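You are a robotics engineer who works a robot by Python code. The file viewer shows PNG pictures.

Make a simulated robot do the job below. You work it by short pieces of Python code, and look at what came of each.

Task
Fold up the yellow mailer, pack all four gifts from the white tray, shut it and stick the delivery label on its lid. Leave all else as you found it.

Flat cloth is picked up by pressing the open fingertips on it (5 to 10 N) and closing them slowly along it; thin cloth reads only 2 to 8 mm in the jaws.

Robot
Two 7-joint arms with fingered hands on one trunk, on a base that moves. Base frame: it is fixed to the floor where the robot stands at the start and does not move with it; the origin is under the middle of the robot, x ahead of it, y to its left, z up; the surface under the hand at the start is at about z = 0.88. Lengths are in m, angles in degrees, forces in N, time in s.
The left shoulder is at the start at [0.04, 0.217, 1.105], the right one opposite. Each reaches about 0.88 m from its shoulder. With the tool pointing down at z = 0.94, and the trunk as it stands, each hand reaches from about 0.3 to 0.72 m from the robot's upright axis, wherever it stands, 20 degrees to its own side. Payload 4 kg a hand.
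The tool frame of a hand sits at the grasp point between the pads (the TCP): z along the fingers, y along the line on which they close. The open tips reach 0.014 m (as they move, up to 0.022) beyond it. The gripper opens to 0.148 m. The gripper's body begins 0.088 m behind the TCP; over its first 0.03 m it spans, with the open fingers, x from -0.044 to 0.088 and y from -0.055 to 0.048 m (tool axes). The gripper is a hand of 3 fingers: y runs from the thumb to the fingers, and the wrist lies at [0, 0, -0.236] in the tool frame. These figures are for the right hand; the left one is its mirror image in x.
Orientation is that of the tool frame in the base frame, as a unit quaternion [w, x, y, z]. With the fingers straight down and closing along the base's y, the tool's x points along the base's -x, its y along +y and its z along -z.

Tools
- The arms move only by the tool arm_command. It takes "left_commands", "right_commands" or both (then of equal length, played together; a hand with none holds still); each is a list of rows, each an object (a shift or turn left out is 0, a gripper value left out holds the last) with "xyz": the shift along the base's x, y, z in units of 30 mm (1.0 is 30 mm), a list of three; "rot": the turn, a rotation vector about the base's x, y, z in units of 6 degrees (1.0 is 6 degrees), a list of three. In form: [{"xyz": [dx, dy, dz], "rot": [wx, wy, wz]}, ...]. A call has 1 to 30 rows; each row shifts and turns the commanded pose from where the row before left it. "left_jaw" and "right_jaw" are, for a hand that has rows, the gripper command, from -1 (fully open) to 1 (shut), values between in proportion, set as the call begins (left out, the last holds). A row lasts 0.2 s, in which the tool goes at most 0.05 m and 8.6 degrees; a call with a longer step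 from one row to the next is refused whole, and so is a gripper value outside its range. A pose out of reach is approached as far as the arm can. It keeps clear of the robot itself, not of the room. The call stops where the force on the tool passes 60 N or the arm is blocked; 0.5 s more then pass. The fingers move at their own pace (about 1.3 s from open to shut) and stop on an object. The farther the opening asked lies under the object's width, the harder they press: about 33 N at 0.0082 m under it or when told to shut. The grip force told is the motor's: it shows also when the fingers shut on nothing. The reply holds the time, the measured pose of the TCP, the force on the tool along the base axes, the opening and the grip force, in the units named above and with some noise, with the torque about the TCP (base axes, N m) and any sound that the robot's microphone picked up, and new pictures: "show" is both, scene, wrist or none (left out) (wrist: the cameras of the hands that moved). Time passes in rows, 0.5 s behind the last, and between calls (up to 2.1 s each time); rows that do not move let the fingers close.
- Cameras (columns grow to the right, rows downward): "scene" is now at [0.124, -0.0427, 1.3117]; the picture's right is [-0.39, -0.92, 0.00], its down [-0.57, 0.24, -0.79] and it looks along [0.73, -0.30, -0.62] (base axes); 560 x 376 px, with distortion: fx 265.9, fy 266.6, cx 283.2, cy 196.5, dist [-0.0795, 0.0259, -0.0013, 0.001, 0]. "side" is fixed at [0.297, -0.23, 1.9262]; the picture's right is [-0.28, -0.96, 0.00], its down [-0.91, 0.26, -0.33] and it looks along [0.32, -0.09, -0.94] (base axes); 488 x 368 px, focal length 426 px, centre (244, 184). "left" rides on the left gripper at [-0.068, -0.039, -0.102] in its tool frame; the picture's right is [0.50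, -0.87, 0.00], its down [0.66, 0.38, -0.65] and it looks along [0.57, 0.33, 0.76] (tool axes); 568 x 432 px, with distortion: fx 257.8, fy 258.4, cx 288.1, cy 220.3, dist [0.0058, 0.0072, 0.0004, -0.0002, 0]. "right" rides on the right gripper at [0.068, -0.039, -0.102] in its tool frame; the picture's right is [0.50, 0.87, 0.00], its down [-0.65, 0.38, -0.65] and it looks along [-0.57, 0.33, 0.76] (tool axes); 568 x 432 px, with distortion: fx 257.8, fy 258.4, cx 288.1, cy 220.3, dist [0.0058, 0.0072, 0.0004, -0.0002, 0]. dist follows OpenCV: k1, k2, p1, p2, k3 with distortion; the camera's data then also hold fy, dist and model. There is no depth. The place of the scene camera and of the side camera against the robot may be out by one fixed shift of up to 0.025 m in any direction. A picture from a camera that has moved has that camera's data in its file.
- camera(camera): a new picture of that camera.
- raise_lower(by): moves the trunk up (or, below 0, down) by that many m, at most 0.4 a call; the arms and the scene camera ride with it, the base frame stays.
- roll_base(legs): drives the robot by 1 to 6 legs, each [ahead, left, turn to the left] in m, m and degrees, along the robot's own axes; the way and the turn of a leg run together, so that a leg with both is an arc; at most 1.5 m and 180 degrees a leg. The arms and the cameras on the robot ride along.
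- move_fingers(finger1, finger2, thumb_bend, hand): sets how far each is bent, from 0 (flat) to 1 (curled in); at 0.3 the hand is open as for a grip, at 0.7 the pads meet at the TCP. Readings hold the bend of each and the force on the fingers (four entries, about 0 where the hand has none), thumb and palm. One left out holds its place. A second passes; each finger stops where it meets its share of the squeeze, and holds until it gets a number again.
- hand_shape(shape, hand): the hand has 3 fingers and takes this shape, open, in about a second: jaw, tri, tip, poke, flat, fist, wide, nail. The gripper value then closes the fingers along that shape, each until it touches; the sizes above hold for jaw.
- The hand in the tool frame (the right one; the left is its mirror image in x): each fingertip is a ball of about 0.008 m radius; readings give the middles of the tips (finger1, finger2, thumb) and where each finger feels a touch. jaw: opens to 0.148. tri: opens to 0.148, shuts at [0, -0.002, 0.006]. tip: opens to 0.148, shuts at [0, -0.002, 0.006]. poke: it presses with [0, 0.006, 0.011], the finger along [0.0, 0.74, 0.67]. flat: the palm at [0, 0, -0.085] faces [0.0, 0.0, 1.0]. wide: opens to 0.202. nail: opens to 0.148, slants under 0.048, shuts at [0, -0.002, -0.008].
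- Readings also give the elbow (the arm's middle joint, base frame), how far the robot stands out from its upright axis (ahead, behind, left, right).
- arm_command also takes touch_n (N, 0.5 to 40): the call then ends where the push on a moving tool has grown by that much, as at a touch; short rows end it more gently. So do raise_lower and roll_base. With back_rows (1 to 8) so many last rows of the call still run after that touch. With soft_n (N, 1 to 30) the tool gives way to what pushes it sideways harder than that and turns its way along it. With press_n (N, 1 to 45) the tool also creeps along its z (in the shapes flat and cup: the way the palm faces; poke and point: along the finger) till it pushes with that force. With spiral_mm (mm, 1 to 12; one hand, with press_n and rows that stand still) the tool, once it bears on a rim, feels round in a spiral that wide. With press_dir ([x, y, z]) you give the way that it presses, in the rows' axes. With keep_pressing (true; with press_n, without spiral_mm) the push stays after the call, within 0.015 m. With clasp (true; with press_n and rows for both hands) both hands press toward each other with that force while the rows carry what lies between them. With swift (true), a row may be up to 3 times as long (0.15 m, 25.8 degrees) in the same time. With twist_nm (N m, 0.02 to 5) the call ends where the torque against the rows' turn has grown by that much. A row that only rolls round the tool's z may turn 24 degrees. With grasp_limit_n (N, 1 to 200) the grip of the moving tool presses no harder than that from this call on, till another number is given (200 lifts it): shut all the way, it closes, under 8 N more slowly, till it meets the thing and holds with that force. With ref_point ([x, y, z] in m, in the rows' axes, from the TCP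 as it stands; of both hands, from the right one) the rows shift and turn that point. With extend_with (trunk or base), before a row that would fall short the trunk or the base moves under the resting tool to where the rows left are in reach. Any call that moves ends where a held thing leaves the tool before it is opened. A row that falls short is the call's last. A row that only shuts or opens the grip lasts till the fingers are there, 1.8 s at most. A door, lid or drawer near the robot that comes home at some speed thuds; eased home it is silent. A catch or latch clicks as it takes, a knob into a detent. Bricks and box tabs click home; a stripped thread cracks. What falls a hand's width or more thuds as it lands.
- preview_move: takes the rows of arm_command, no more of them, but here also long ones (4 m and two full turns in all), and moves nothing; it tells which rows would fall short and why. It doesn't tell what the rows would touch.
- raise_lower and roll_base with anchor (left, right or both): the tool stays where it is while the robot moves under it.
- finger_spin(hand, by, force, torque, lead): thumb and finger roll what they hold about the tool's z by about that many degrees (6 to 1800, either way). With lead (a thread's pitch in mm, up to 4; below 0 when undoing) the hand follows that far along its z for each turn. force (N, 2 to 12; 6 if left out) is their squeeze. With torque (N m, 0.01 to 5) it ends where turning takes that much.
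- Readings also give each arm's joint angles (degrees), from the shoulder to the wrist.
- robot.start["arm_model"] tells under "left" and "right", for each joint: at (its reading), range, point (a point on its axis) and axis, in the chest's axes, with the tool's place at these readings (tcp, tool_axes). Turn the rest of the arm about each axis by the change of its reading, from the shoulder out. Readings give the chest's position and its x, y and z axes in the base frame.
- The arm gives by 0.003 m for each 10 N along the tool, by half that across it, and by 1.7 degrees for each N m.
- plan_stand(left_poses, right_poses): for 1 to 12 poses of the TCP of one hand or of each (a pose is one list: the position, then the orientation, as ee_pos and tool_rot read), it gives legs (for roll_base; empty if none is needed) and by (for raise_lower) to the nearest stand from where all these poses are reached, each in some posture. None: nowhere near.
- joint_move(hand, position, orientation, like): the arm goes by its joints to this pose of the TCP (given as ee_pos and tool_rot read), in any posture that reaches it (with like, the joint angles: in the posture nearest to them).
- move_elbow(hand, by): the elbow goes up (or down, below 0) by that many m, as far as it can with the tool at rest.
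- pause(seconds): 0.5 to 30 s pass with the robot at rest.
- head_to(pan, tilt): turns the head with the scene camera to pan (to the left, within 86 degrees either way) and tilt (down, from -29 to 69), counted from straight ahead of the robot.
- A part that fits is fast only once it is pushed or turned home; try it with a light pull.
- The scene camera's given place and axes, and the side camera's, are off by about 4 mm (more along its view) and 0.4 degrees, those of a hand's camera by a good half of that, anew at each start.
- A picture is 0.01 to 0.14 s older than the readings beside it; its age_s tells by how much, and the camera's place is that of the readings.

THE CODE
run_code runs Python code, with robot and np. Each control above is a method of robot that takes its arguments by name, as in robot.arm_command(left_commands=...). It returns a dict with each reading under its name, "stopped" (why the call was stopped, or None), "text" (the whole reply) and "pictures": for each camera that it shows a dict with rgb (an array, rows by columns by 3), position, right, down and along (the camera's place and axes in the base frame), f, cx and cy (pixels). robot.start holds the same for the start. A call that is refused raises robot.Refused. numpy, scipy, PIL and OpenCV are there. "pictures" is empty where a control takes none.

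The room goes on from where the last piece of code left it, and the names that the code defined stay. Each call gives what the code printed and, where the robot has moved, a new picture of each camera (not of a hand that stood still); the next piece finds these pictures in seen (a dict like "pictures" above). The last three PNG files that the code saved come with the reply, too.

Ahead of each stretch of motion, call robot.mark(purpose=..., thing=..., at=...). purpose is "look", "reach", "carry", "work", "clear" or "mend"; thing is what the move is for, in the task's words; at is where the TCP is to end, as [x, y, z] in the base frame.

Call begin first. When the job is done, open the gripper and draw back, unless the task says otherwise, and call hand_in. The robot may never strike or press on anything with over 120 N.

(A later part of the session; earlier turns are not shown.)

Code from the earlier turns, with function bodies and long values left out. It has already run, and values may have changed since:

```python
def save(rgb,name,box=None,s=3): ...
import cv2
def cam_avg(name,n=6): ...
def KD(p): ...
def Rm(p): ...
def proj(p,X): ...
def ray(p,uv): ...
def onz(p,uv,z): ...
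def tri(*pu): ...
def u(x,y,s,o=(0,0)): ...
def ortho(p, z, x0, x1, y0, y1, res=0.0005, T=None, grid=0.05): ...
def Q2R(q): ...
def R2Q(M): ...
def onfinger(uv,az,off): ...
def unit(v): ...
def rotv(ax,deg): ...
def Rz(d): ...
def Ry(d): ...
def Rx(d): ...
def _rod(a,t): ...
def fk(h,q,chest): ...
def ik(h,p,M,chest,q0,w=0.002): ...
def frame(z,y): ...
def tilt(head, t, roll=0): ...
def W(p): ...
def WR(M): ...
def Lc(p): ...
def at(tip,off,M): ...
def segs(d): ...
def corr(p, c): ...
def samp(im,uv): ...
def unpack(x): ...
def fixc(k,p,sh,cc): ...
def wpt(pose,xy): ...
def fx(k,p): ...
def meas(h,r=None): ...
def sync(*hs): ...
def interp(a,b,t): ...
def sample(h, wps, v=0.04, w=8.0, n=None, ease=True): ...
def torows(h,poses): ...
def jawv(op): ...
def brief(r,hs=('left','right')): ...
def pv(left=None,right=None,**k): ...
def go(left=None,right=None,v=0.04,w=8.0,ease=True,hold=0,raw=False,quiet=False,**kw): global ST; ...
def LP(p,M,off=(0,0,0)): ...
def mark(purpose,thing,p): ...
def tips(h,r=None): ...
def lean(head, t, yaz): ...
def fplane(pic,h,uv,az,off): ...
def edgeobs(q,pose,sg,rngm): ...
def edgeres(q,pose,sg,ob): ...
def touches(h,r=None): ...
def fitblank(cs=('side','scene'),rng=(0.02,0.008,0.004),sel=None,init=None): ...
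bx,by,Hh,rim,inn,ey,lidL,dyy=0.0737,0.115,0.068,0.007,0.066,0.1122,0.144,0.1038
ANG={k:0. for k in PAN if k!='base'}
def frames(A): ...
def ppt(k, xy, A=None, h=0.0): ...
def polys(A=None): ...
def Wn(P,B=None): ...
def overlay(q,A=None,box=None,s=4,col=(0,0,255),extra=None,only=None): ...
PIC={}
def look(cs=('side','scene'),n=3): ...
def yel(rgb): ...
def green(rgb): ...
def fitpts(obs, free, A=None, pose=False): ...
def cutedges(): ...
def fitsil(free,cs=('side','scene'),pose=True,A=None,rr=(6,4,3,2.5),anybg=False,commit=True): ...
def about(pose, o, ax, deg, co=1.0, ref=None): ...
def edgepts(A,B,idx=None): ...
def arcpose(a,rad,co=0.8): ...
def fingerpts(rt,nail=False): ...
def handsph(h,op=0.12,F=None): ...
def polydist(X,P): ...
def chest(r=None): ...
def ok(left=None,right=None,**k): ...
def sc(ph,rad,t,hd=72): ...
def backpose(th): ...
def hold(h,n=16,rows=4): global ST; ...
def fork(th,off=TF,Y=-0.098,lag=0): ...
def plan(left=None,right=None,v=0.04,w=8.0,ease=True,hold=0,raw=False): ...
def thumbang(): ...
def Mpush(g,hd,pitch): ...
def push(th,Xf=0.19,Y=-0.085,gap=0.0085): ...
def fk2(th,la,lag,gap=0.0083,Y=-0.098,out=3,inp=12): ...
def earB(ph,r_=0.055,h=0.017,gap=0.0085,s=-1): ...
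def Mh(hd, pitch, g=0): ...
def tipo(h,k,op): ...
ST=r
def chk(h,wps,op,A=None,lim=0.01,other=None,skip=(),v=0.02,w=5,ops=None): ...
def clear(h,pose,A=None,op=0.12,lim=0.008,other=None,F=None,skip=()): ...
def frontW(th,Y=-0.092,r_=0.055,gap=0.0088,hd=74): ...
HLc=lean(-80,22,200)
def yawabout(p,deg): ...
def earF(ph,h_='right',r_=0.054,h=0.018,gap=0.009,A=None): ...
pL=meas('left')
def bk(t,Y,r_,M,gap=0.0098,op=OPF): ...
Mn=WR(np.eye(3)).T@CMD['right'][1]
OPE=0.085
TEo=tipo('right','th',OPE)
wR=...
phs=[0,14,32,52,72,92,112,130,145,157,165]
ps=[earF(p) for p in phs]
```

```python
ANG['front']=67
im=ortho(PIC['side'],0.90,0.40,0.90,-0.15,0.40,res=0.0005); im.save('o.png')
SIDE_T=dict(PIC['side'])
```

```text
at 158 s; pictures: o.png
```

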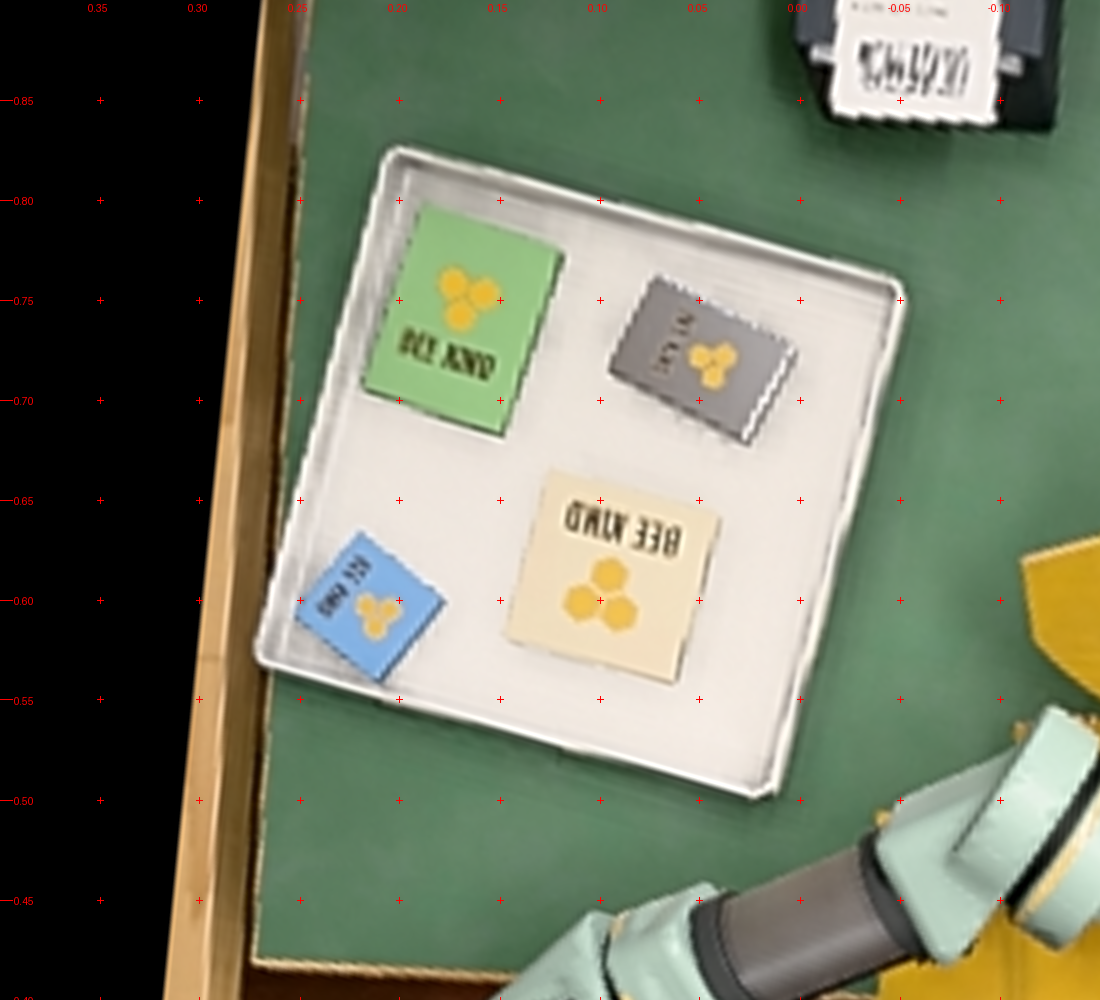

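```python
TRAY=np.array([(0.500,0.012),(0.567,0.274),(0.828,0.207),(0.760,-0.055)])
_clear1=clear
def clear(h,pose,A=None,op=0.12,lim=0.008,other=None,F=None,skip=()):
    o=_clear1(h,pose,A,op,lim,other,F,skip)
    if 'tray' in skip: return o
    nm,C,rad=handsph(h,op,F); Xw=C@pose[1].T+pose[0]
    a=np.array([-cv2.pointPolygonTest((TRAY*1000).astype(np.float32),(float(x*1000),float(y*1000)),True)/1000 for x,y,_ in Xw]); b=Xw[:,2]-0.902
    d=np.where((a>0)&(b>0),np.hypot(a,b),np.maximum(a,b))-rad
    for n_,d_ in zip(nm,d):
        if d_<lim: o[n_+'-tray']=min(o.get(n_+'-tray',99),int(round(d_*1000)))
    return o
OPB=0.10; TB=tipo('left','th',OPB)
def earBL(ph,r_=0.055,h=0.018,gap=0.009):
    f=np.clip(ph/150,0,1); b=ppt('eBL',(bx+h,ey+r_),dict(ANG,eBL=ph),-gap)
    return LP(b,Mh(-(96-20*f),31+7*f,-(42-10*f)),TB)
HRc=lean(80,24,160); pHR=LP((0.018,-0.04,0.0165),HRc)
ANG['eFR']=84
print('holder',clear('right',pHR,None,0.0,0.02,skip=('base',)),ik('right',*pHR,chest(),ST['right_joint angles'])[0].round())
for ph in (-5,20,45,70,90,110,135,150,165):
    p=earBL(ph); q,e,a=ik('left',*p,chest(),ST['left_joint angles']); print(ph,Lc(p[0]+p[1]@TB).round(3),q.round().astype(int).tolist(),round(e*1000),clear('left',p,dict(ANG,eBL=ph),OPB,0.014,(pHR,0.0)),Lc(fk('left',q,chest())[2][3]).round(2))
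for ph in (0,45,90,135,165):
    p=earF(ph,'left'); q,e,a=ik('left',*p,chest(),ST['left_joint angles']); print(ph,Lc(p[0]+p[1]@TEo).round(3),q.round().astype(int).tolist(),round(e*1000),clear('left',p,dict(ANG,eFL=ph,eBL=84),OPE,0.014,(pHR,0.0)))
print(ANG)
```

```text
holder {'palm-eFR': 18, 'f1m-table': 15, 'f1d-table': 3, 'f1T-table': 1, 'f2d-table': 10, 'f2T-table': 7, 'thd-table': 5, 'thT-table': 3} [  83.   29.  -78.   91. -113.   92.   46.]
-5 [0.092 0.166 0.014] [59, 42, -43, 83, -95, 94, 51] 0 {'thm-eBL': 0, 'thd-eBL': -2, 'thT-eBL': 1, 'thT-outL': 14, 'thd-table': 8, 'thT-table': 7} [-0.16  0.48  0.1 ]
20 [0.069 0.167 0.022] [56, 44, -41, 92, -95, 89, 62] 0 {'thm-eBL': 6, 'thd-eBL': 1, 'thT-eBL': 0, 'thd-outL': 13, 'thT-outL': 12} [-0.18  0.5   0.09]
45 [0.048 0.157 0.028] [55, 45, -40, 101, -99, 85, 75] 0 {'thm-eBL': 13, 'thd-eBL': 2, 'thT-eBL': 0} [-0.18  0.5   0.09]
70 [0.033 0.139 0.033] [54, 44, -39, 108, -105, 84, 88] 0 {'thd-eBL': 3, 'thT-eBL': 0} [-0.18  0.49  0.08]
90 [0.027 0.121 0.035] [54, 41, -38, 111, -112, 84, 97] 0 {'thd-eBL': 3, 'thT-eBL': 0} [-0.17  0.48  0.07]
110 [0.027 0.102 0.035] [54, 37, -38, 112, -119, 86, 104] 0 {'thd-eBL': 4, 'thT-eBL': 0} [-0.16  0.46  0.07]
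135 [0.036 0.08  0.032] [55, 32, -38, 111, -127, 89, 110] 0 {'thd-eBL': 3, 'thT-eBL': 0} [-0.15  0.43  0.06]
150 [0.046 0.069 0.029] [55, 30, -39, 109, -131, 90, 112] 0 {'thd-eBL': 3, 'thT-eBL': 0, 'f1T-other f2m': 40} [-0.15  0.41  0.06]
165 [0.057 0.061 0.025] [56, 28, -40, 106, -130, 89, 111] 0 {'thm-eBL': 14, 'thd-eBL': 2, 'thT-eBL': 0, 'f1T-other f2m': 26} [-0.14  0.4   0.06]
0 [-0.089  0.166  0.014] [24, 32, -2, 137, -134, 106, 129] 0 {'thm-eFL': 4, 'thd-eFL': 0, 'thT-eFL': 0, 'thd-outL': 12, 'thT-outL': 11}
45 [-0.051  0.157  0.03 ] [39, 42, -20, 125, -118, 92, 127] 0 {'thd-eFL': 2, 'thT-eFL': 1}
90 [-0.031  0.121  0.039] [52, 40, -35, 115, -113, 91, 120] 0 {'thd-eFL': 4, 'thT-eFL': 0}
135 [-0.04   0.08   0.035] [58, 34, -42, 112, -113, 95, 114] 0 {'f1T-front': 12, 'thd-eFL': 3, 'thT-eFL': 0}
165 [-0.06   0.062  0.027] [59, 32, -45, 113, -114, 96, 112] 0 {'thd-eFL': 2, 'thT-eFL': 0}
{'front': 67, 'back': np.float64(72.06266355992214), 'lid': np.float64(-6.30710165396618), 'tuck': np.float64(0.8246448288237284), 'eFL': 0.0, 'eBL': np.float64(-5.179906017956857), 'outL': 0.0, 'rimL': 0.0, 'innL': 0.0, 'dustL': np.float64(-1.970989160250443), 'eFR': 84, 'eBR': 81, 'outR': 0.0, 'rimR': 0.0, 'innR': 0.0, 'dustR': np.float64(5.197902471713755)}
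at 158 s; pictures: none, as the robot has not moved
```

```python
w1=[earF(148),earF(128),earF(108,r_=0.058),earF(97,r_=0.076,h=0.02),LP((-0.003,-0.095,0.07),Mh(92,48,18),TEo)]
ok(right=w1,v=0.02,w=6)
for w_,ph in zip(w1,(148,128,108,84,84)): print(clear('right',w_,dict(ANG,eFR=ph),OPE,0.012,(meas('left'),0.0)))
mark('clear','yellow mailer',w1[-1][0])
r=go(right=w1,v=0.02,w=6)
w2=[LP((0.005,-0.05,0.085),Mh(84,60,50)),LP((0.016,-0.042,0.04),HRc),LP((0.018,-0.04,0.021),HRc)]
M_=Mh(-96,33,-42)
wL=[LP((0.025,0.075,0.06),HLc),LP((0.02,0.14,0.105),Mh(-90,48,-55)),LP((0.07,0.205,0.05),M_,TB),LP((0.105,0.20,0.026),M_,TB),earBL(-5,gap=0.019)]
chk('right',w2,0,ops=lambda f:max(0,0.085-f*0.3),lim=0.012)
chk('left',wL,OPB,ops=lambda f:min(OPB,f*0.4),lim=0.012)
ps=plan(wL,w2,v=0.03,w=8)
print([clear('right',b,None,max(0,0.085-0.022*i),-1,(a,min(OPB,0.022*i))) for i,(a,b) in enumerate(zip(ps['left'],ps['right']))])
pv(left=wL,right=w2,v=0.03,w=8)
```

```text
preview 8 rows: every row is in reach
right fingertips at the last pose, as now bent (base frame): [[0.366, -0.349, 0.989], [0.446, -0.324, 1.007], [0.432, -0.388, 0.951]]
{'thd-eFR': 3, 'thT-eFR': 1}
{'thd-eFR': 4, 'thT-eFR': 0}
{'thd-eFR': 4, 'thT-eFR': 0}
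{'thm-eFR': 10, 'thd-eFR': 0, 'thT-eFR': 2}
{}
t 160.0 stopped: None
  left L [0.0312 0.0582 0.0183] err [ 2.  -0.9 11.1] 0.8deg F [5.8, -2.7, 28.9] ff [0.0, 0.0, 0.0, 0.1, 0.1, 0.1] op 0.0003 q [79, 29, -71, 97, -125, 98, 57]
  right L [-0.019  -0.0645  0.1078] err [ 0.7 -0.6  1.2] 0.2deg F [-0.5, -0.1, -0.4] ff [0.1, 0.0, 0.0, 0.1, 0.0, 0.0] op 0.0844 q [79, 38, -60, 94, -99, 99, 89]
  > left_still pressing with: 28
  > right joints allow a turn about the tool's z of: [110.0, -260.0]
right 13 steps; near: {'f1d-base': (5, 12), 'f1T-base': (3, 12), 'f2T-base': (9, 12), 'thd-base': (8, 12), 'thT-base': (5, 12), 'f1d-table': (7, 12), 'f1T-table': (6, 12), 'f2T-table': (11, 12), 'thd-table': (10, 12), 'thT-table': (7, 12)}
left 16 steps; near: {'f1d-base': (10, 0), 'f1T-base': (8, 0), 'thT-base': (10, 0), 'f1T-table': (10, 0), 'thd-back': (12, 4), 'thT-back': (10, 4), 'thd-eBL': (7, 15), 'thT-eBL': (8, 14), 'thT-table': (4, 15), 'thm-eBL': (7, 15), 'thd-table': (5, 15)}
[{}, {}, {}, {}, {}, {}, {}, {}, {}, {}, {}, {}]
preview 12 rows: every row is in reach
left fingertips at the last pose, as now bent (base frame): [[0.484, -0.141, 0.922], [0.491, -0.147, 0.926], [0.493, -0.14, 0.919]]
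right fingertips at the last pose, as now bent (base frame): [[0.416, -0.36, 0.88], [0.442, -0.286, 0.914], [0.501, -0.346, 0.893]]
at 160 s; pictures: scene, right, side
```

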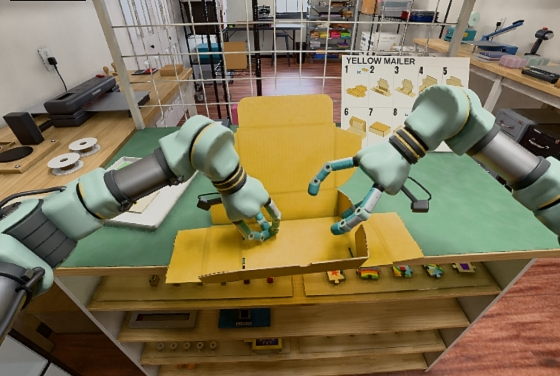

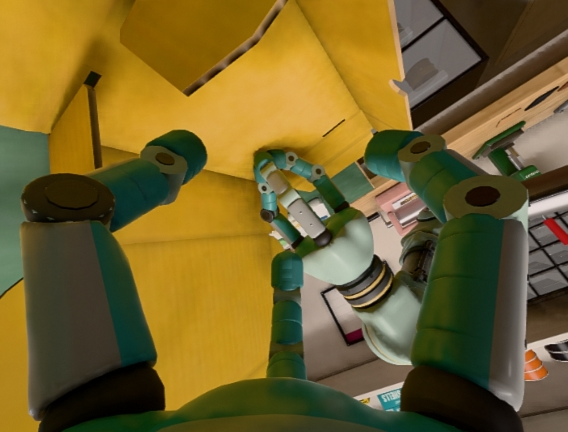

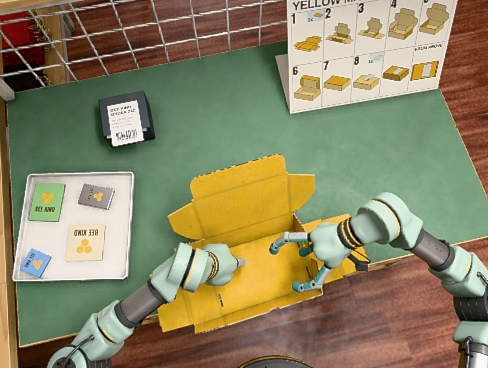

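```python
wL=[LP((0.025,0.072,0.055),HLc),LP((0.018,0.14,0.10),Mh(-90,52,-55))]
ps=plan(wL,w2,v=0.03,w=8)
print([clear('right',b,None,max(0,0.085-0.022*i),-1,(a,0)) for i,(a,b) in enumerate(zip(ps['left'],ps['right']))])
ok(left=wL,right=w2,v=0.03,w=8)
mark('reach','yellow mailer',w2[-1][0])
r=go(left=wL,right=w2,v=0.03,w=8,right_jaw=1)
mark('work','yellow mailer',pHR[0])
hold('right',28,5)
look(); fitsil(['back','lid','dustR','dustL','eBL'])
overlay(PIC['side'],None,(130,140,390,365),4).save('a.png');overlay(PIC['scene'],None,(150,150,450,340),4).save('b.png')
```

```text
[{}, {}, {}, {}, {}, {}, {}, {}, {}]
preview 9 rows: every row is in reach
left fingertips at the last pose, as now bent (base frame): [[0.442, -0.153, 0.969], [0.447, -0.16, 0.972], [0.451, -0.152, 0.968]]
right fingertips at the last pose, as now bent (base frame): [[0.416, -0.36, 0.88], [0.442, -0.286, 0.914], [0.501, -0.347, 0.893]]
t 163.1 stopped: None
  left L [0.017  0.1395 0.0944] err [-1.  -0.5 -5.6] 1.0deg F [-0.4, -0.9, -0.4] ff [0.0, 0.1, 0.0, 0.0, 0.0, 0.1] op 0.0001 q [74, 44, -55, 101, -109, 100, 66]
  right L [ 0.0191 -0.0398  0.0224] err [1.1 0.2 1.4] 0.2deg F [-0.1, 0.0, 0.8] ff [0.1, 0.0, 0.0, 0.0, 0.0, 0.0] op 0.0 q [84, 30, -77, 92, -113, 93, 46]
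  > left joints allow a turn about the tool's z of: [240.0, -140.0]
  > right joints allow a turn about the tool's z of: [150.0, -220.0]
t 164.4 stopped: None
  right L [ 0.0208 -0.0397  0.017 ] err [0. 0. 0.] 0.0deg F [-2.4, -1.7, 28.7] ff [0.0, 0.0, 0.0, 0.1, 0.1, 0.0] op 0.0 q [83, 30, -77, 92, -113, 92, 46]
  > left_mean force: [0.06, -0.07, -0.01]
  > right_mean force: [-0.9, -0.94, 15.95]
  > right_still pressing with: 28
  > right joints allow a turn about the tool's z of: [150.0, -220.0]
{'back': '69.8±1.0', 'lid': '-3.0±1.3', 'dustR': '7.6±1.3', 'dustL': '1.1±1.4', 'eBL': '-7.8±1.4', 'dx': '0.1±0.4', 'dy': '1.2±0.2', 'dyaw': '-0.0±0.1'} [('side', 147), ('scene', 88)] rms 0.55
at 164 s; pictures: scene, right, left, side, a.png, b.png
```

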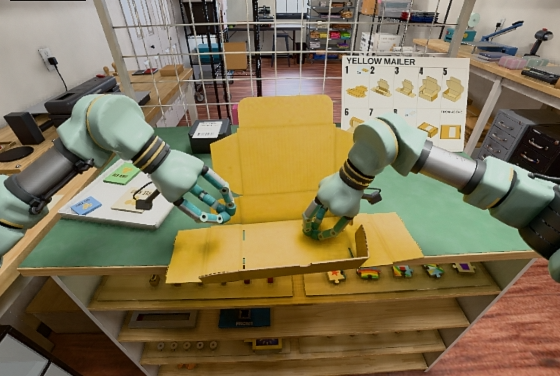

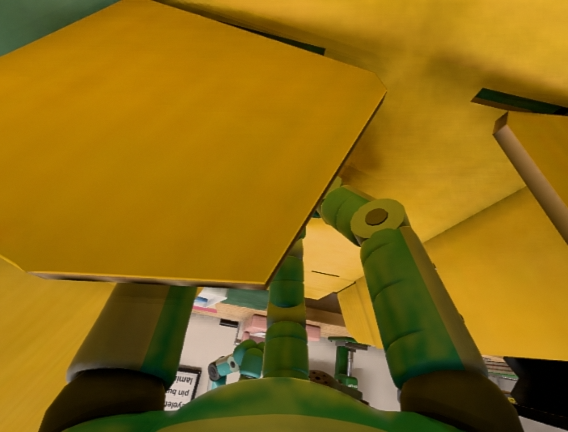

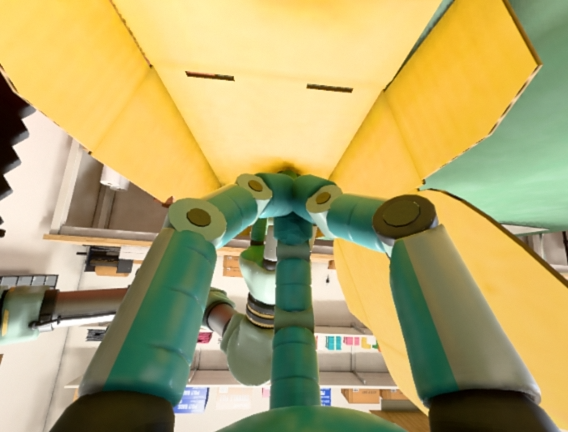

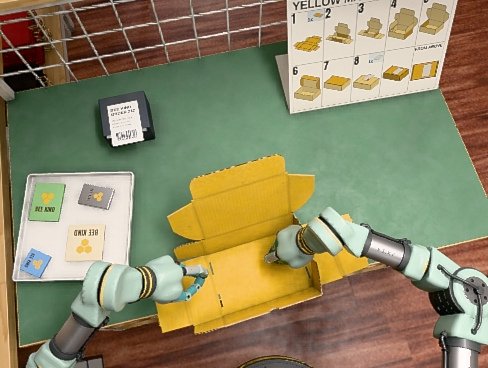

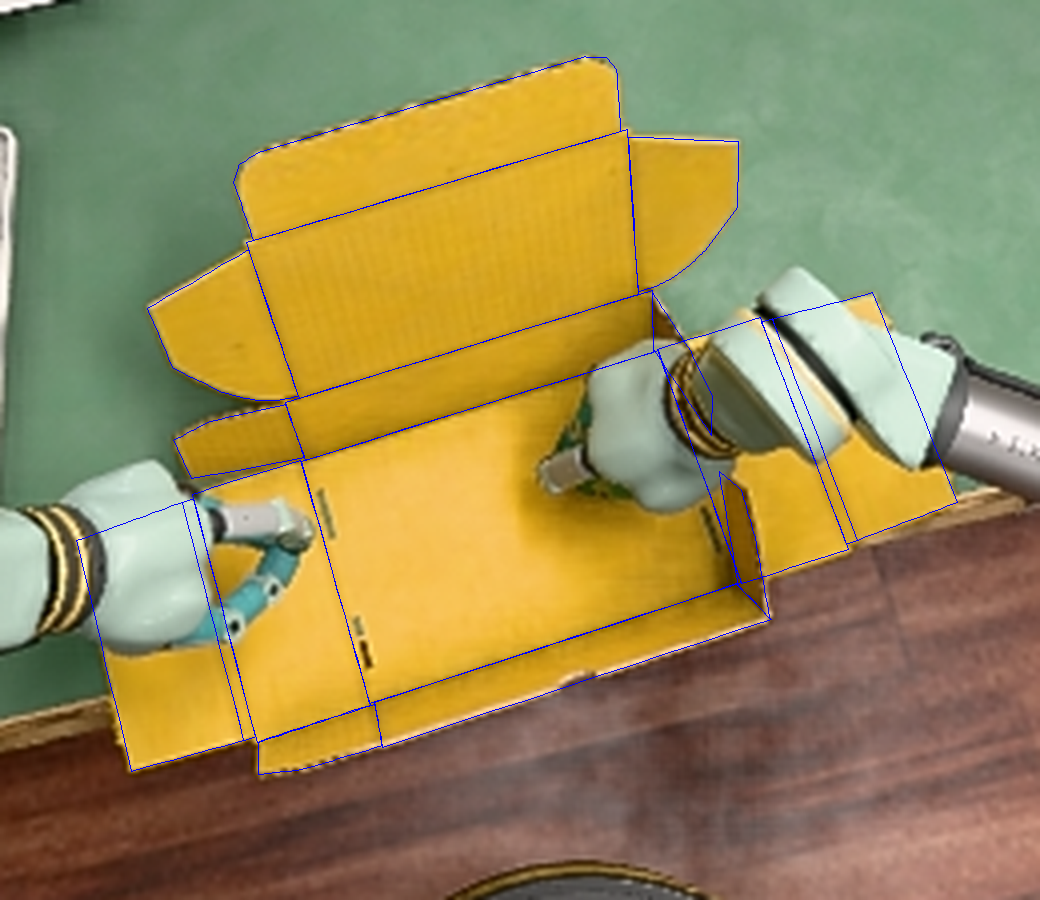

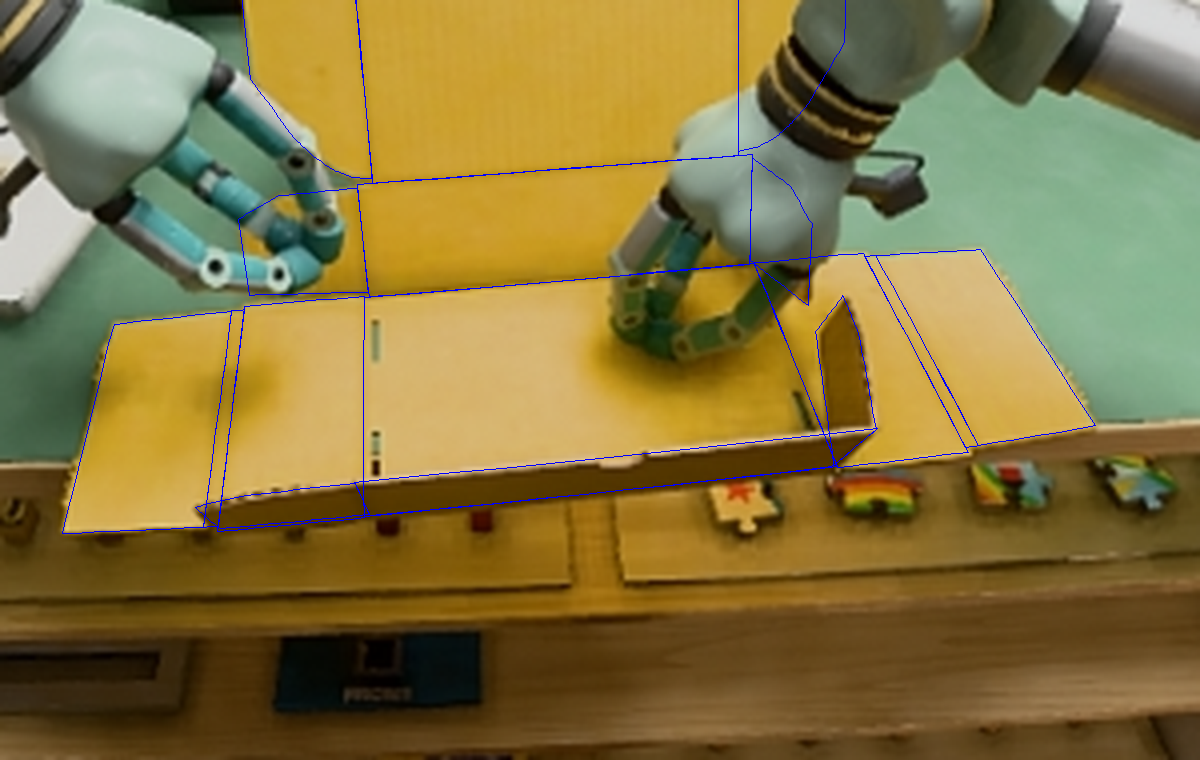

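```python
sync('left'); pR=meas('right')
M_=Mh(-96,33,-42)
wL=[LP((0.015,0.185,0.095),Mh(-93,42,-48)),LP((0.078,0.212,0.042),M_,TB),LP((0.107,0.204,0.027),M_,TB),earBL(-7,gap=0.017,h=0.021)]
chk('left',wL,OPB,ops=lambda f:min(OPB,0.04+f*0.4),lim=0.012)
phs=[-4,10,28,48,68,88,108,127,143,156,165]
ps=[earBL(p,h=0.018+0.002*(p<15)) for p in phs]
ok(left=wL+ps,v=0.025,w=8)
mark('reach','yellow mailer',wL[-1][0])
r=go(left=wL,v=0.028,w=8,left_jaw=jawv(OPB)); b=Lc(tips('left'))[2]; print(b,Lc(wL[-1][0]+wL[-1][1]@TB))
assert np.linalg.norm(b-Lc(wL[-1][0]+wL[-1][1]@TB))<0.005 and max(ST['left_finger forces'])<0.5
mark('work','yellow mailer',ps[-1][0])
ok(left=ps,raw=True)
r=go(left=ps,raw=True,hold=1); print(Lc(tips('left')).round(4),touches('left'))
ANG['eBL']=163
look(); fitsil(['back','lid','dustR','dustL'])
overlay(PIC['side'],None,(130,140,390,365),4).save('a.png');overlay(PIC['scene'],None,(150,150,450,340),4).save('b.png')
```

```text
left 9 steps; near: {'thd-eBL': (4, 8), 'thT-eBL': (5, 7), 'thT-table': (5, 8), 'thm-eBL': (4, 8), 'thd-table': (7, 8)}
preview 15 rows: every row is in reach
left fingertips at the last pose, as now bent (base frame): [[0.463, -0.266, 0.946], [0.472, -0.268, 0.949], [0.47, -0.261, 0.942]]
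t 167.0 stopped: None
  left L [0.0617 0.1518 0.0533] err [-1.   0.   0.5] 0.4deg F [-0.3, -0.2, 0.5] ff [0.0, 0.1, 0.0, 0.1, 0.0, 0.0] op 0.0983 q [61, 42, -46, 80, -92, 92, 50]
  right L [ 0.0207 -0.041   0.017 ] err [ 0.1  0.  10.6] 0.2deg F [-3.2, -2.0, 26.7] ff [0.1, 0.0, 0.0, 0.0, 0.0, 0.0] op 0.0 q [83, 30, -77, 92, -113, 92, 46]
  > right_still pressing with: 28
  > left joints allow a turn about the tool's z of: [220.0, -120.0]
[0.1014 0.1646 0.0128] [0.1031 0.1647 0.0128]
preview 11 rows: every row is in reach
left fingertips at the last pose, as now bent (base frame): [[0.413, -0.28, 0.943], [0.503, -0.289, 0.985], [0.49, -0.229, 0.906]]
t 169.8 stopped: None
  left L [0.0358 0.0286 0.0688] err [ 1.  -0.5  0.3] 0.5deg F [-0.6, -0.3, 0.7] ff [0.1, 0.0, 0.0, 0.1, 0.6, 0.1] op 0.0996 q [61, 33, -49, 107, -124, 79, 117]
  right L [ 0.0208 -0.041   0.017 ] err [ 0.2  0.  10.6] 0.1deg F [-2.2, -1.8, 25.7] ff [0.0, 0.0, 0.1, 0.0, 0.0, 0.0] op 0.0 q [83, 30, -77, 92, -113, 92, 46]
  > left_touch: [-, -, [0.0056, -0.0619, 0.0142]]
  > right_still pressing with: 28
  > left joints allow a turn about the tool's z of: [300.0, -90.0]
[[-0.0195  0.0103  0.0632]
 [ 0.0711  0.0006  0.1054]
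 [ 0.058   0.0607  0.0267]] [(2, [0.0671, 0.0567, 0.0208], [0.0062, -0.0048, 0.0084])]
{'back': '76.0±0.8', 'lid': '-4.9±1.1', 'dustR': '6.2±1.1', 'dustL': '0.1±1.2', 'dx': '0.5±0.4', 'dy': '0.1±0.2', 'dyaw': '-0.0±0.1'} [('side', 156), ('scene', 91)] rms 0.57
at 170 s; pictures: scene, left, side, a.png, b.png
```

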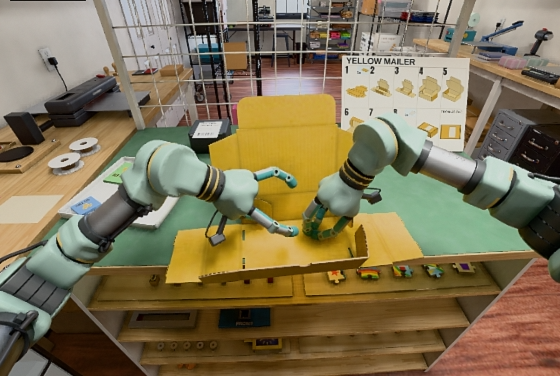

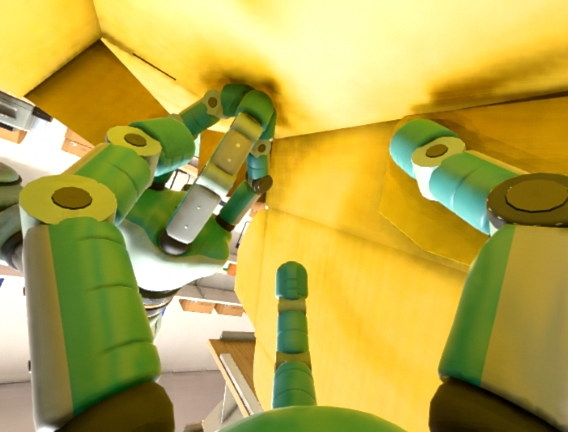

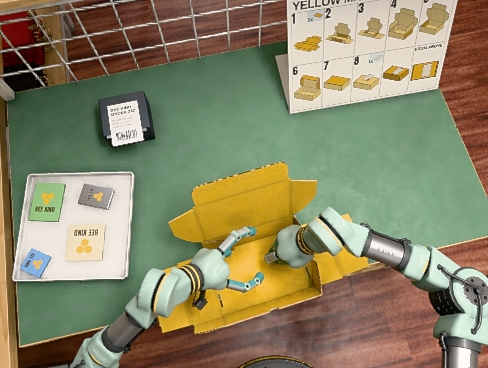

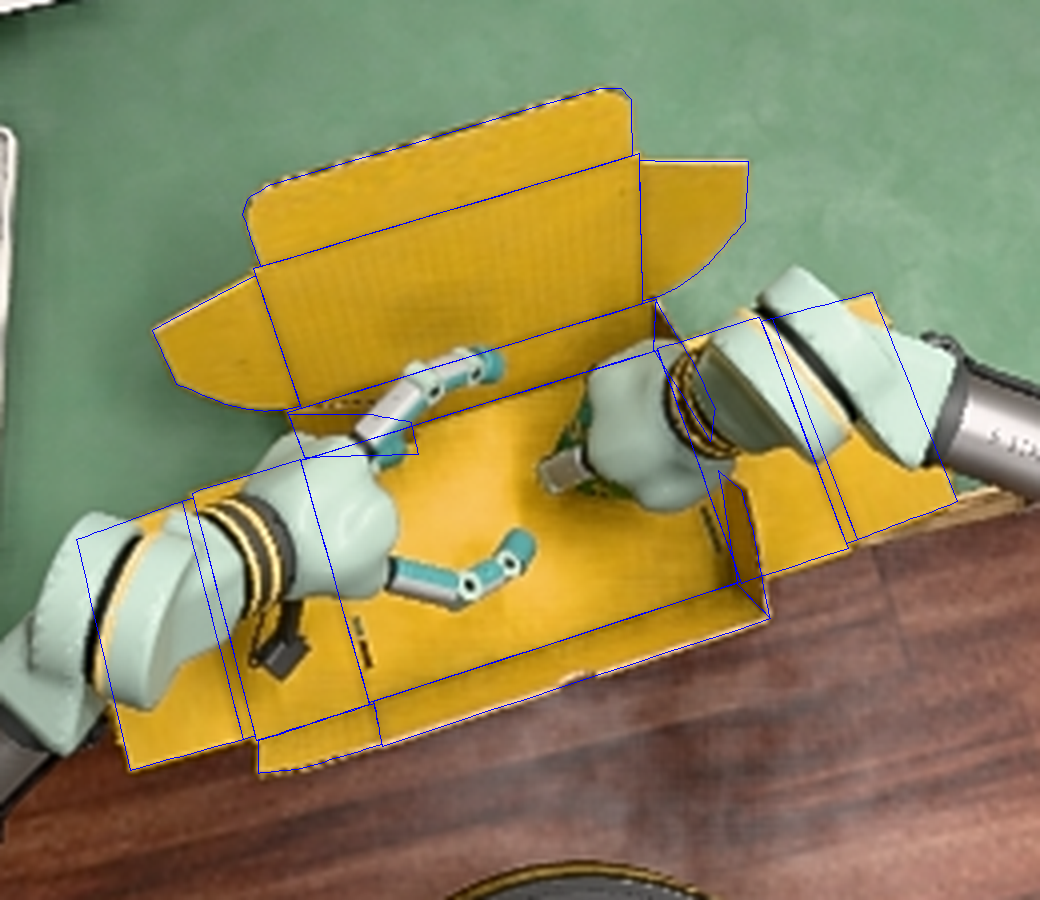

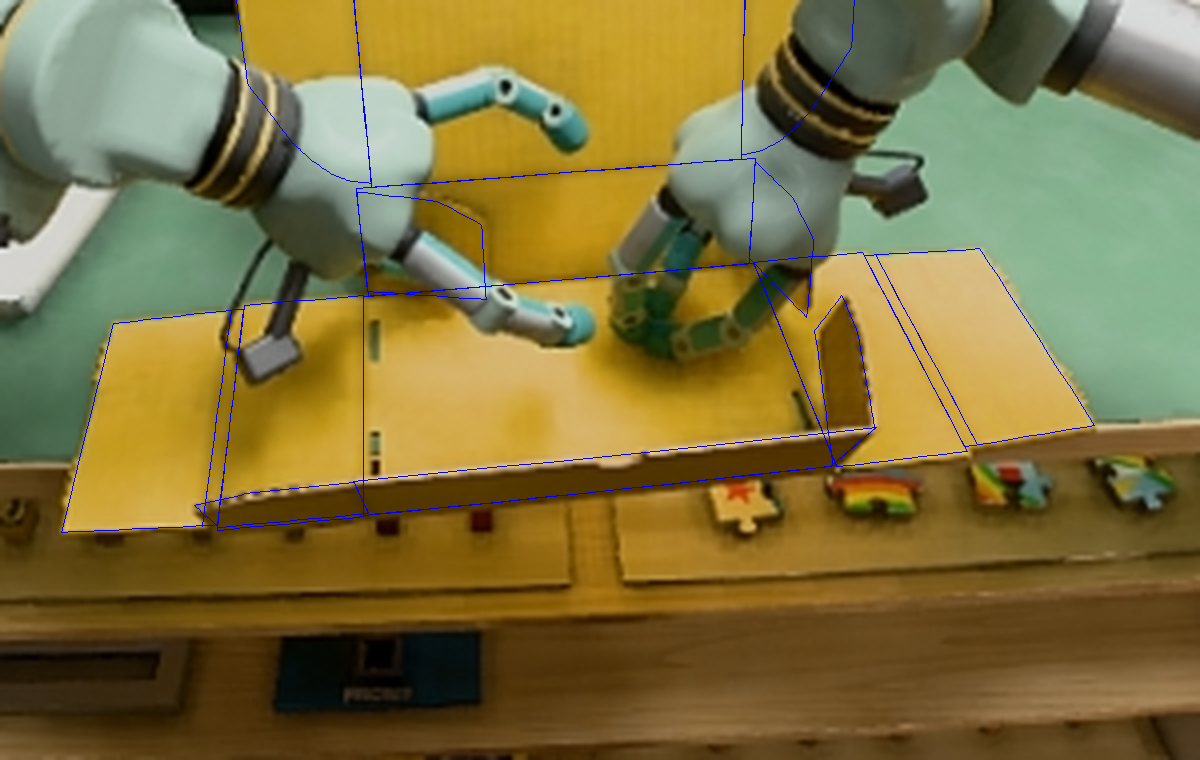

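```python
OPE=OPB; TEo=TB; ANG['eBL']=85
w1=[earBL(147),earBL(125),earBL(102),earBL(80,gap=0.011),LP((0.0,0.17,0.036),Mh(-86,33,-28),TB),LP((-0.06,0.215,0.034),Mh(-82,31,-18),TB),LP((-0.105,0.207,0.022),Mh(-76,30,-10),TB),earF(0,'left',gap=0.018,h=0.02)]
chk('left',w1,OPB,lim=0.012,skip=('eBL',))
phs=[0,14,32,52,72,92,112,130,145,157,166]
ps=[earF(p,'left') for p in phs]
for p,ph in zip(ps,phs): print(ph,clear('left',p,dict(ANG,eFL=ph),OPE,0.012,(pR,0.0),skip=('eFL',)),end='; ')
pv(left=w1+ps,v=0.025,w=8)
```

```text
left 15 steps; near: {'thd-eFL': (9, 14), 'thT-eFL': (10, 14), 'thm-eFL': (11, 14)}
0 {'thT-outL': 11}; 14 {'thd-outL': 12, 'thT-outL': 10}; 32 {}; 52 {}; 72 {}; 92 {}; 112 {}; 130 {}; 145 {'f2T-other f2p': 38}; 157 {}; 166 {}; preview 20 rows: every row is in reach
left fingertips at the last pose, as now bent (base frame): [[0.295, -0.265, 0.96], [0.387, -0.299, 0.978], [0.371, -0.231, 0.907]]
at 170 s; pictures: scene, side
```

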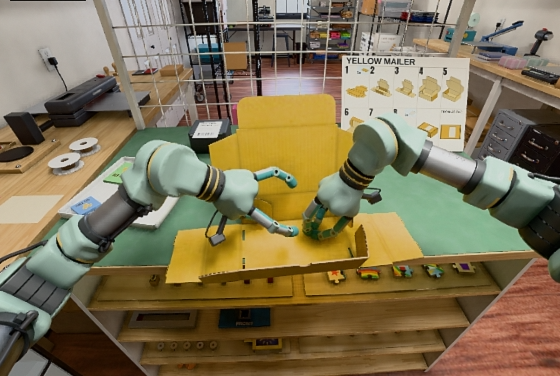

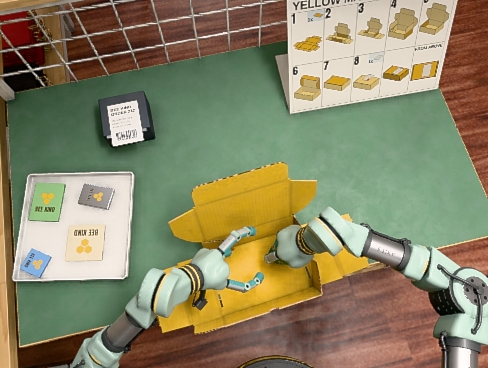

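```python
ok(left=w1,v=0.028,w=8)
mark('reach','yellow mailer',w1[-1][0])
r=go(left=w1,v=0.028,w=8); b=Lc(tips('left'))[2]; print(b,Lc(w1[-1][0]+w1[-1][1]@TB))
assert np.linalg.norm(b-Lc(w1[-1][0]+w1[-1][1]@TB))<0.006 and max(ST['left_finger forces'])<0.5
mark('work','yellow mailer',ps[-1][0])
ok(left=ps,raw=True)
r=go(left=ps,raw=True,hold=1); print(Lc(tips('left')).round(4),touches('left'))
ANG['eFL']=164
look(); fitsil(['back','lid','dustR','dustL'])
overlay(PIC['side'],None,(130,140,390,365),4).save('a.png');overlay(PIC['scene'],None,(150,150,450,340),4).save('b.png')
```

```text
preview 12 rows: every row is in reach
left fingertips at the last pose, as now bent (base frame): [[0.288, -0.185, 0.961], [0.383, -0.158, 0.973], [0.332, -0.127, 0.894]]
t 172.7 stopped: None
  left L [-0.0979  0.1407  0.0653] err [ 0.6 -0.6 -0. ] 0.4deg F [0.1, -0.3, 0.5] ff [0.0, 0.0, 0.0, 0.0, 0.0, 0.0] op 0.1002 q [34, 58, -29, 140, -118, 66, 154]
  right L [ 0.0203 -0.041   0.017 ] err [ 0.2  0.  10.6] 0.1deg F [-1.8, -3.6, 28.2] ff [0.0, 0.0, 0.0, 0.0, 0.0, 0.1] op 0.0 q [83, 30, -77, 92, -113, 92, 46]
  > right_still pressing with: 28
  > left joints allow a turn about the tool's z of: [360.0, -70.0]
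[-0.098   0.1669  0.0132] [-0.0981  0.1662  0.0126]
preview 11 rows: every row is in reach
left fingertips at the last pose, as now bent (base frame): [[0.295, -0.265, 0.96], [0.387, -0.299, 0.978], [0.372, -0.23, 0.906]]
t 175.3 stopped: None
  left L [-0.0799  0.033   0.0727] err [1.4 0.6 0.6] 0.3deg F [1.2, 0.9, -0.2] ff [0.1, 0.0, 0.0, 0.0, 0.6, 0.1] op 0.0995 q [64, 35, -52, 115, -108, 88, 117]
  right L [ 0.0203 -0.041   0.0169] err [ 0.2  0.  10.5] 0.1deg F [-1.2, -1.4, 28.0] ff [0.0, 0.0, 0.1, 0.0, 0.0, 0.1] op 0.0 q [83, 30, -77, 92, -114, 92, 46]
  > left_touch: [-, -, [-0.0048, -0.057, 0.0105]]
  > right_still pressing with: 28
  > left joints allow a turn about the tool's z of: [290.0, -60.0]
[[-0.1378  0.029   0.0799]
 [-0.0457 -0.006   0.0988]
 [-0.0592  0.063   0.0279]] [(2, [-0.0648, 0.0605, 0.0238], [-0.005, 0.0006, 0.0054])]
{'back': '75.9±0.8', 'lid': '-4.7±1.1', 'dustR': '6.5±1.1', 'dustL': '0.2±1.2', 'dx': '0.1±0.3', 'dy': '0.2±0.2', 'dyaw': '0.0±0.1'} [('side', 177), ('scene', 84)] rms 0.60
at 175 s; pictures: scene, left, side, a.png, b.png
```

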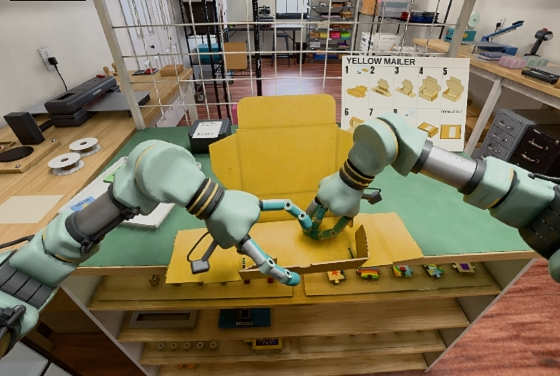

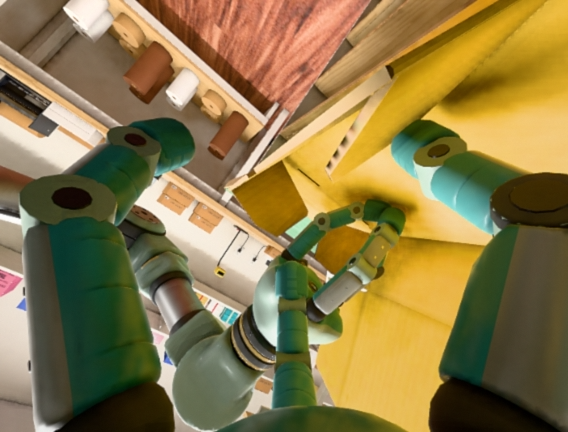

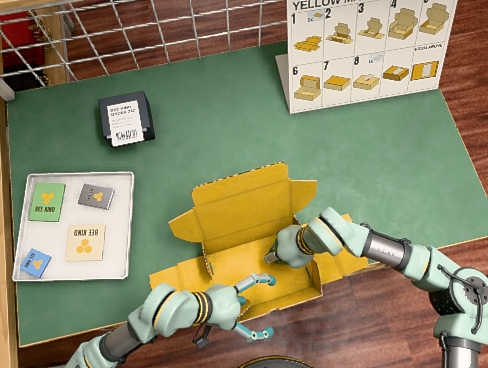

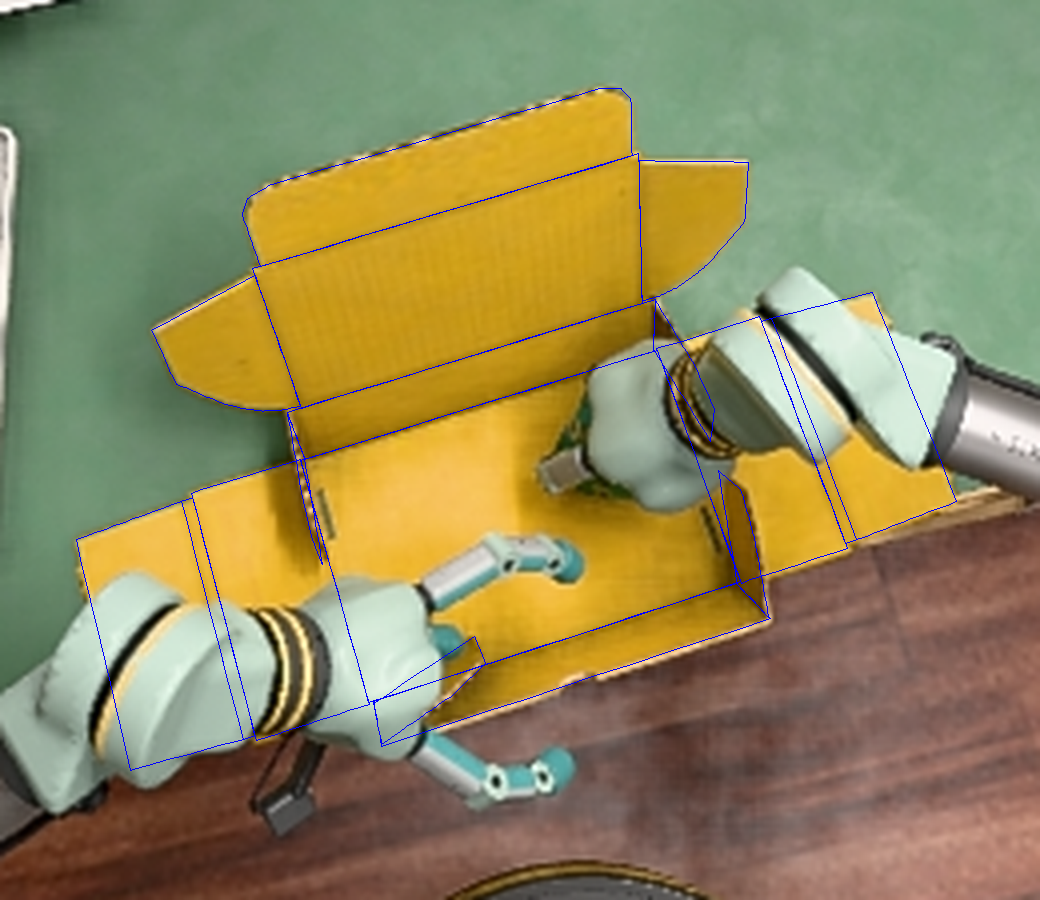

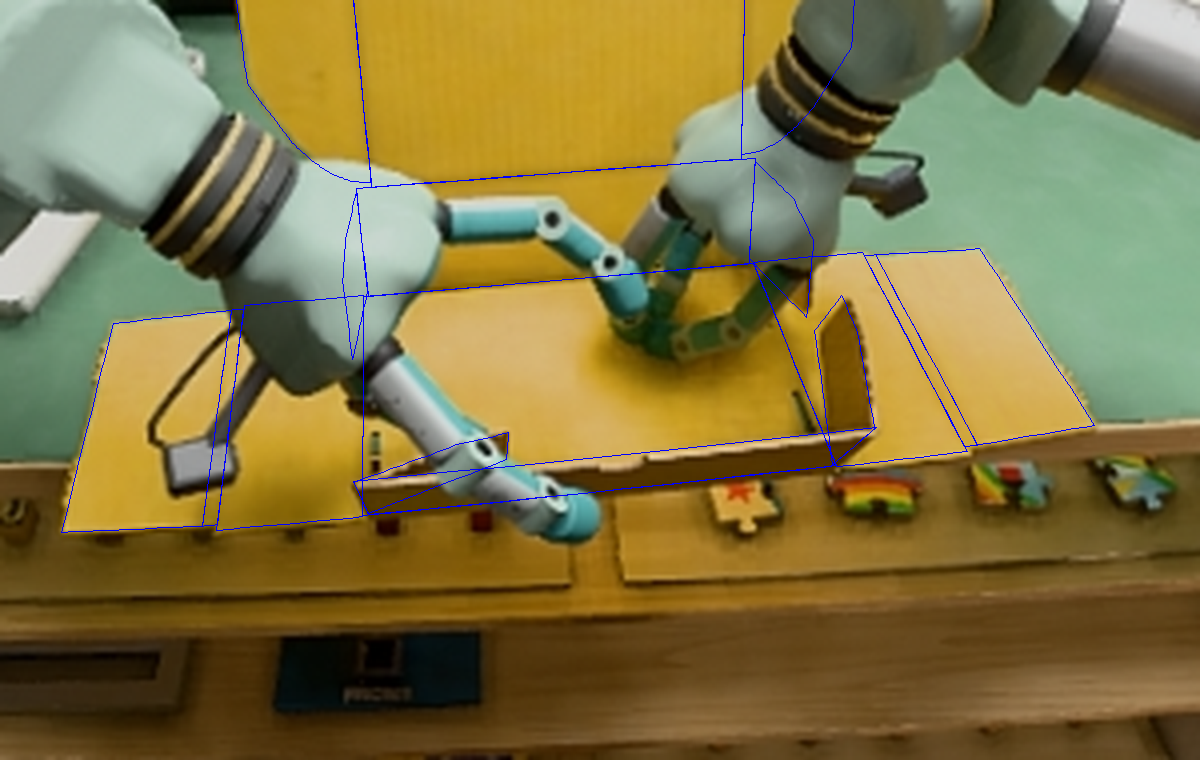

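```python
OPS=0.085; RS=OPS/2+0.008
def SA(s,al,be,A=None):
    k='L' if s>0 else 'R'; return dict(A or ANG,**{'out'+k:al,'rim'+k:be/2,'inn'+k:be/2})
def f2pos(s,al,be,d,X,gap=0.0088):
    return ppt('innL' if s>0 else 'innR',(X,s*(0.19+d)),SA(s,al,be),-gap)
def side1(s,al,be,d,X,hd,pitch,g,gap=0.0088):
    h='left' if s>0 else 'right'
    return LP(f2pos(s,al,be,d,X,gap),Mh(-s*hd,pitch,-s*g),tipo(h,'f2',OPS))
def side2(s,be,d,X,sup=0.0085,al=90):
    b=f2pos(s,al,be,d,X); dy=0.115+sup-s*b[1]; D=1.5*RS; pit=np.degrees(np.arcsin(dy/D)); 
    return side1(s,al,be,d,X,90,pit,60),pit,b[2]-np.sqrt(D*D-dy*dy)
ANG['eFL']=85
K1=[(0,0,0.046,-0.052,68,10,15),(10,2,0.046,-0.052,68,13,16),(22,5,0.046,-0.052,70,17,18),(35,8,0.046,-0.052,72,22,24),(48,13,0.046,-0.048,76,26,33),(60,19,0.045,-0.036,81,29,44),(72,27,0.044,-0.02,86,31,54),(82,37,0.043,-0.008,89,32,59)]
q=np.array(ST['left_joint angles'])
for k in K1:
    p=side1(1,*k); q,e,a=ik('left',*p,chest(),q); print(k[:2],Lc(p[0]).round(3),q.round().astype(int).tolist(),round(e*1000),clear('left',p,SA(1,*k[:2]),OPS,0.014,(pR,0.0)),Lc(fk('left',q,chest())[2][3]).round(2))
for be,d in ((52,0.043),(65,0.043),(80,0.044),(95,0.047),(108,0.051),(118,0.056)):
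    p,pit,hf=side2(1,be,d,-0.003); q,e,a=ik('left',*p,chest(),q); print(be,'pitch %.0f hf %.3f'%(pit,hf),Lc(p[0]).round(3),q.round().astype(int).tolist(),round(e*1000),clear('left',p,SA(1,90,be),OPS,0.012,(pR,0.0)))
```

```text
(0, 0) [-0.09   0.234 -0.042] [-10, 34, 12, 118, -97, 72, 85] 0 {'f2m-innL': -5, 'f2d-innL': -6, 'f2T-innL': 0} [-0.44  0.49 -0.07]
(10, 2) [-0.09   0.236 -0.019] [-8, 37, 13, 122, -100, 73, 92] 0 {'f2m-innL': -2, 'f2d-innL': -3, 'f2T-innL': 0} [-0.43  0.51 -0.06]
(22, 5) [-0.089  0.234  0.008] [-4, 42, 12, 126, -102, 75, 97] 0 {'f2m-innL': 2, 'f2d-innL': 0, 'f2T-innL': 0} [-0.4   0.53 -0.04]
(35, 8) [-0.087  0.226  0.034] [4, 47, 8, 128, -104, 78, 99] 0 {'f2m-innL': 6, 'f2d-innL': 1, 'f2T-innL': 0} [-0.37  0.55 -0.02]
(48, 13) [-0.076  0.213  0.056] [16, 50, 0, 126, -105, 83, 93] 0 {'f2m-innL': 12, 'f2d-innL': 2, 'f2T-innL': 0} [-0.32  0.55  0.01]
(60, 19) [-0.054  0.195  0.07 ] [29, 49, -11, 120, -105, 88, 80] 0 {'f2d-innL': 3, 'f2T-innL': 0} [-0.27  0.54  0.03]
(72, 27) [-0.027  0.169  0.078] [41, 46, -20, 112, -106, 93, 65] 0 {'f2d-innL': 3, 'f2T-innL': 0} [-0.23  0.51  0.04]
(82, 37) [-0.009  0.142  0.078] [47, 42, -26, 107, -108, 95, 57] 0 {'f2d-innL': 4, 'f2T-innL': 0} [-0.2   0.49  0.05]
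52 pitch 32 hf 0.045 [-0.003  0.115  0.069] [48, 38, -29, 105, -110, 94, 57] 0 {'f1d-eFL': 2, 'f1T-eFL': -1, 'thd-eBL': 2, 'thT-eBL': -1, 'f1d-outL': 3, 'f1T-outL': 0, 'thd-outL': 3, 'thT-outL': 0, 'f2d-innL': 4, 'f2T-innL': 0}
65 pitch 39 hf 0.042 [-0.003  0.112  0.066] [53, 38, -34, 105, -114, 97, 59] 0 {'f1d-eFL': 2, 'f1T-eFL': -1, 'thd-eBL': 2, 'thT-eBL': -1, 'f1d-outL': 3, 'f1T-outL': 0, 'thd-outL': 3, 'thT-outL': 0, 'f2d-innL': 4, 'f2T-innL': 0}
80 pitch 46 hf 0.039 [-0.003  0.109  0.06 ] [59, 38, -40, 105, -119, 102, 61] 0 {'f1d-eFL': 2, 'f1T-eFL': -1, 'thd-eBL': 2, 'thT-eBL': -1, 'f1d-outL': 3, 'f1T-outL': 0, 'thd-outL': 3, 'thT-outL': 0, 'f2d-innL': 3, 'f2T-innL': 0}
95 pitch 54 hf 0.034 [-0.003  0.107  0.054] [64, 36, -46, 105, -124, 107, 63] 0 {'f1d-eFL': 2, 'f1T-eFL': -1, 'thd-eBL': 1, 'thT-eBL': -1, 'f1d-outL': 2, 'f1T-outL': 0, 'thd-outL': 2, 'thT-outL': 0, 'f2d-innL': 3, 'f2T-innL': 0}
108 pitch 60 hf 0.028 [-0.003  0.105  0.046] [67, 35, -51, 104, -127, 110, 64] 0 {'f1d-eFL': 1, 'f1T-eFL': 0, 'thd-eBL': 1, 'thT-eBL': -1, 'f1d-outL': 2, 'f1T-outL': 0, 'thd-outL': 2, 'thT-outL': 0, 'f2d-innL': 3, 'f2T-innL': 0}
118 pitch 64 hf 0.021 [-0.003  0.103  0.038] [70, 34, -55, 103, -129, 112, 64] 0 {'f1m-eFL': 11, 'f1d-eFL': 1, 'f1T-eFL': 0, 'thm-eBL': 11, 'thd-eBL': 1, 'thT-eBL': 0, 'f1m-outL': 11, 'f1d-outL': 2, 'f1T-outL': 0, 'thm-outL': 11, 'thd-outL': 2, 'thT-outL': 0, 'f2d-innL': 3, 'f2T-innL': 0}
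at 175 s; pictures: none, as the robot has not moved
```

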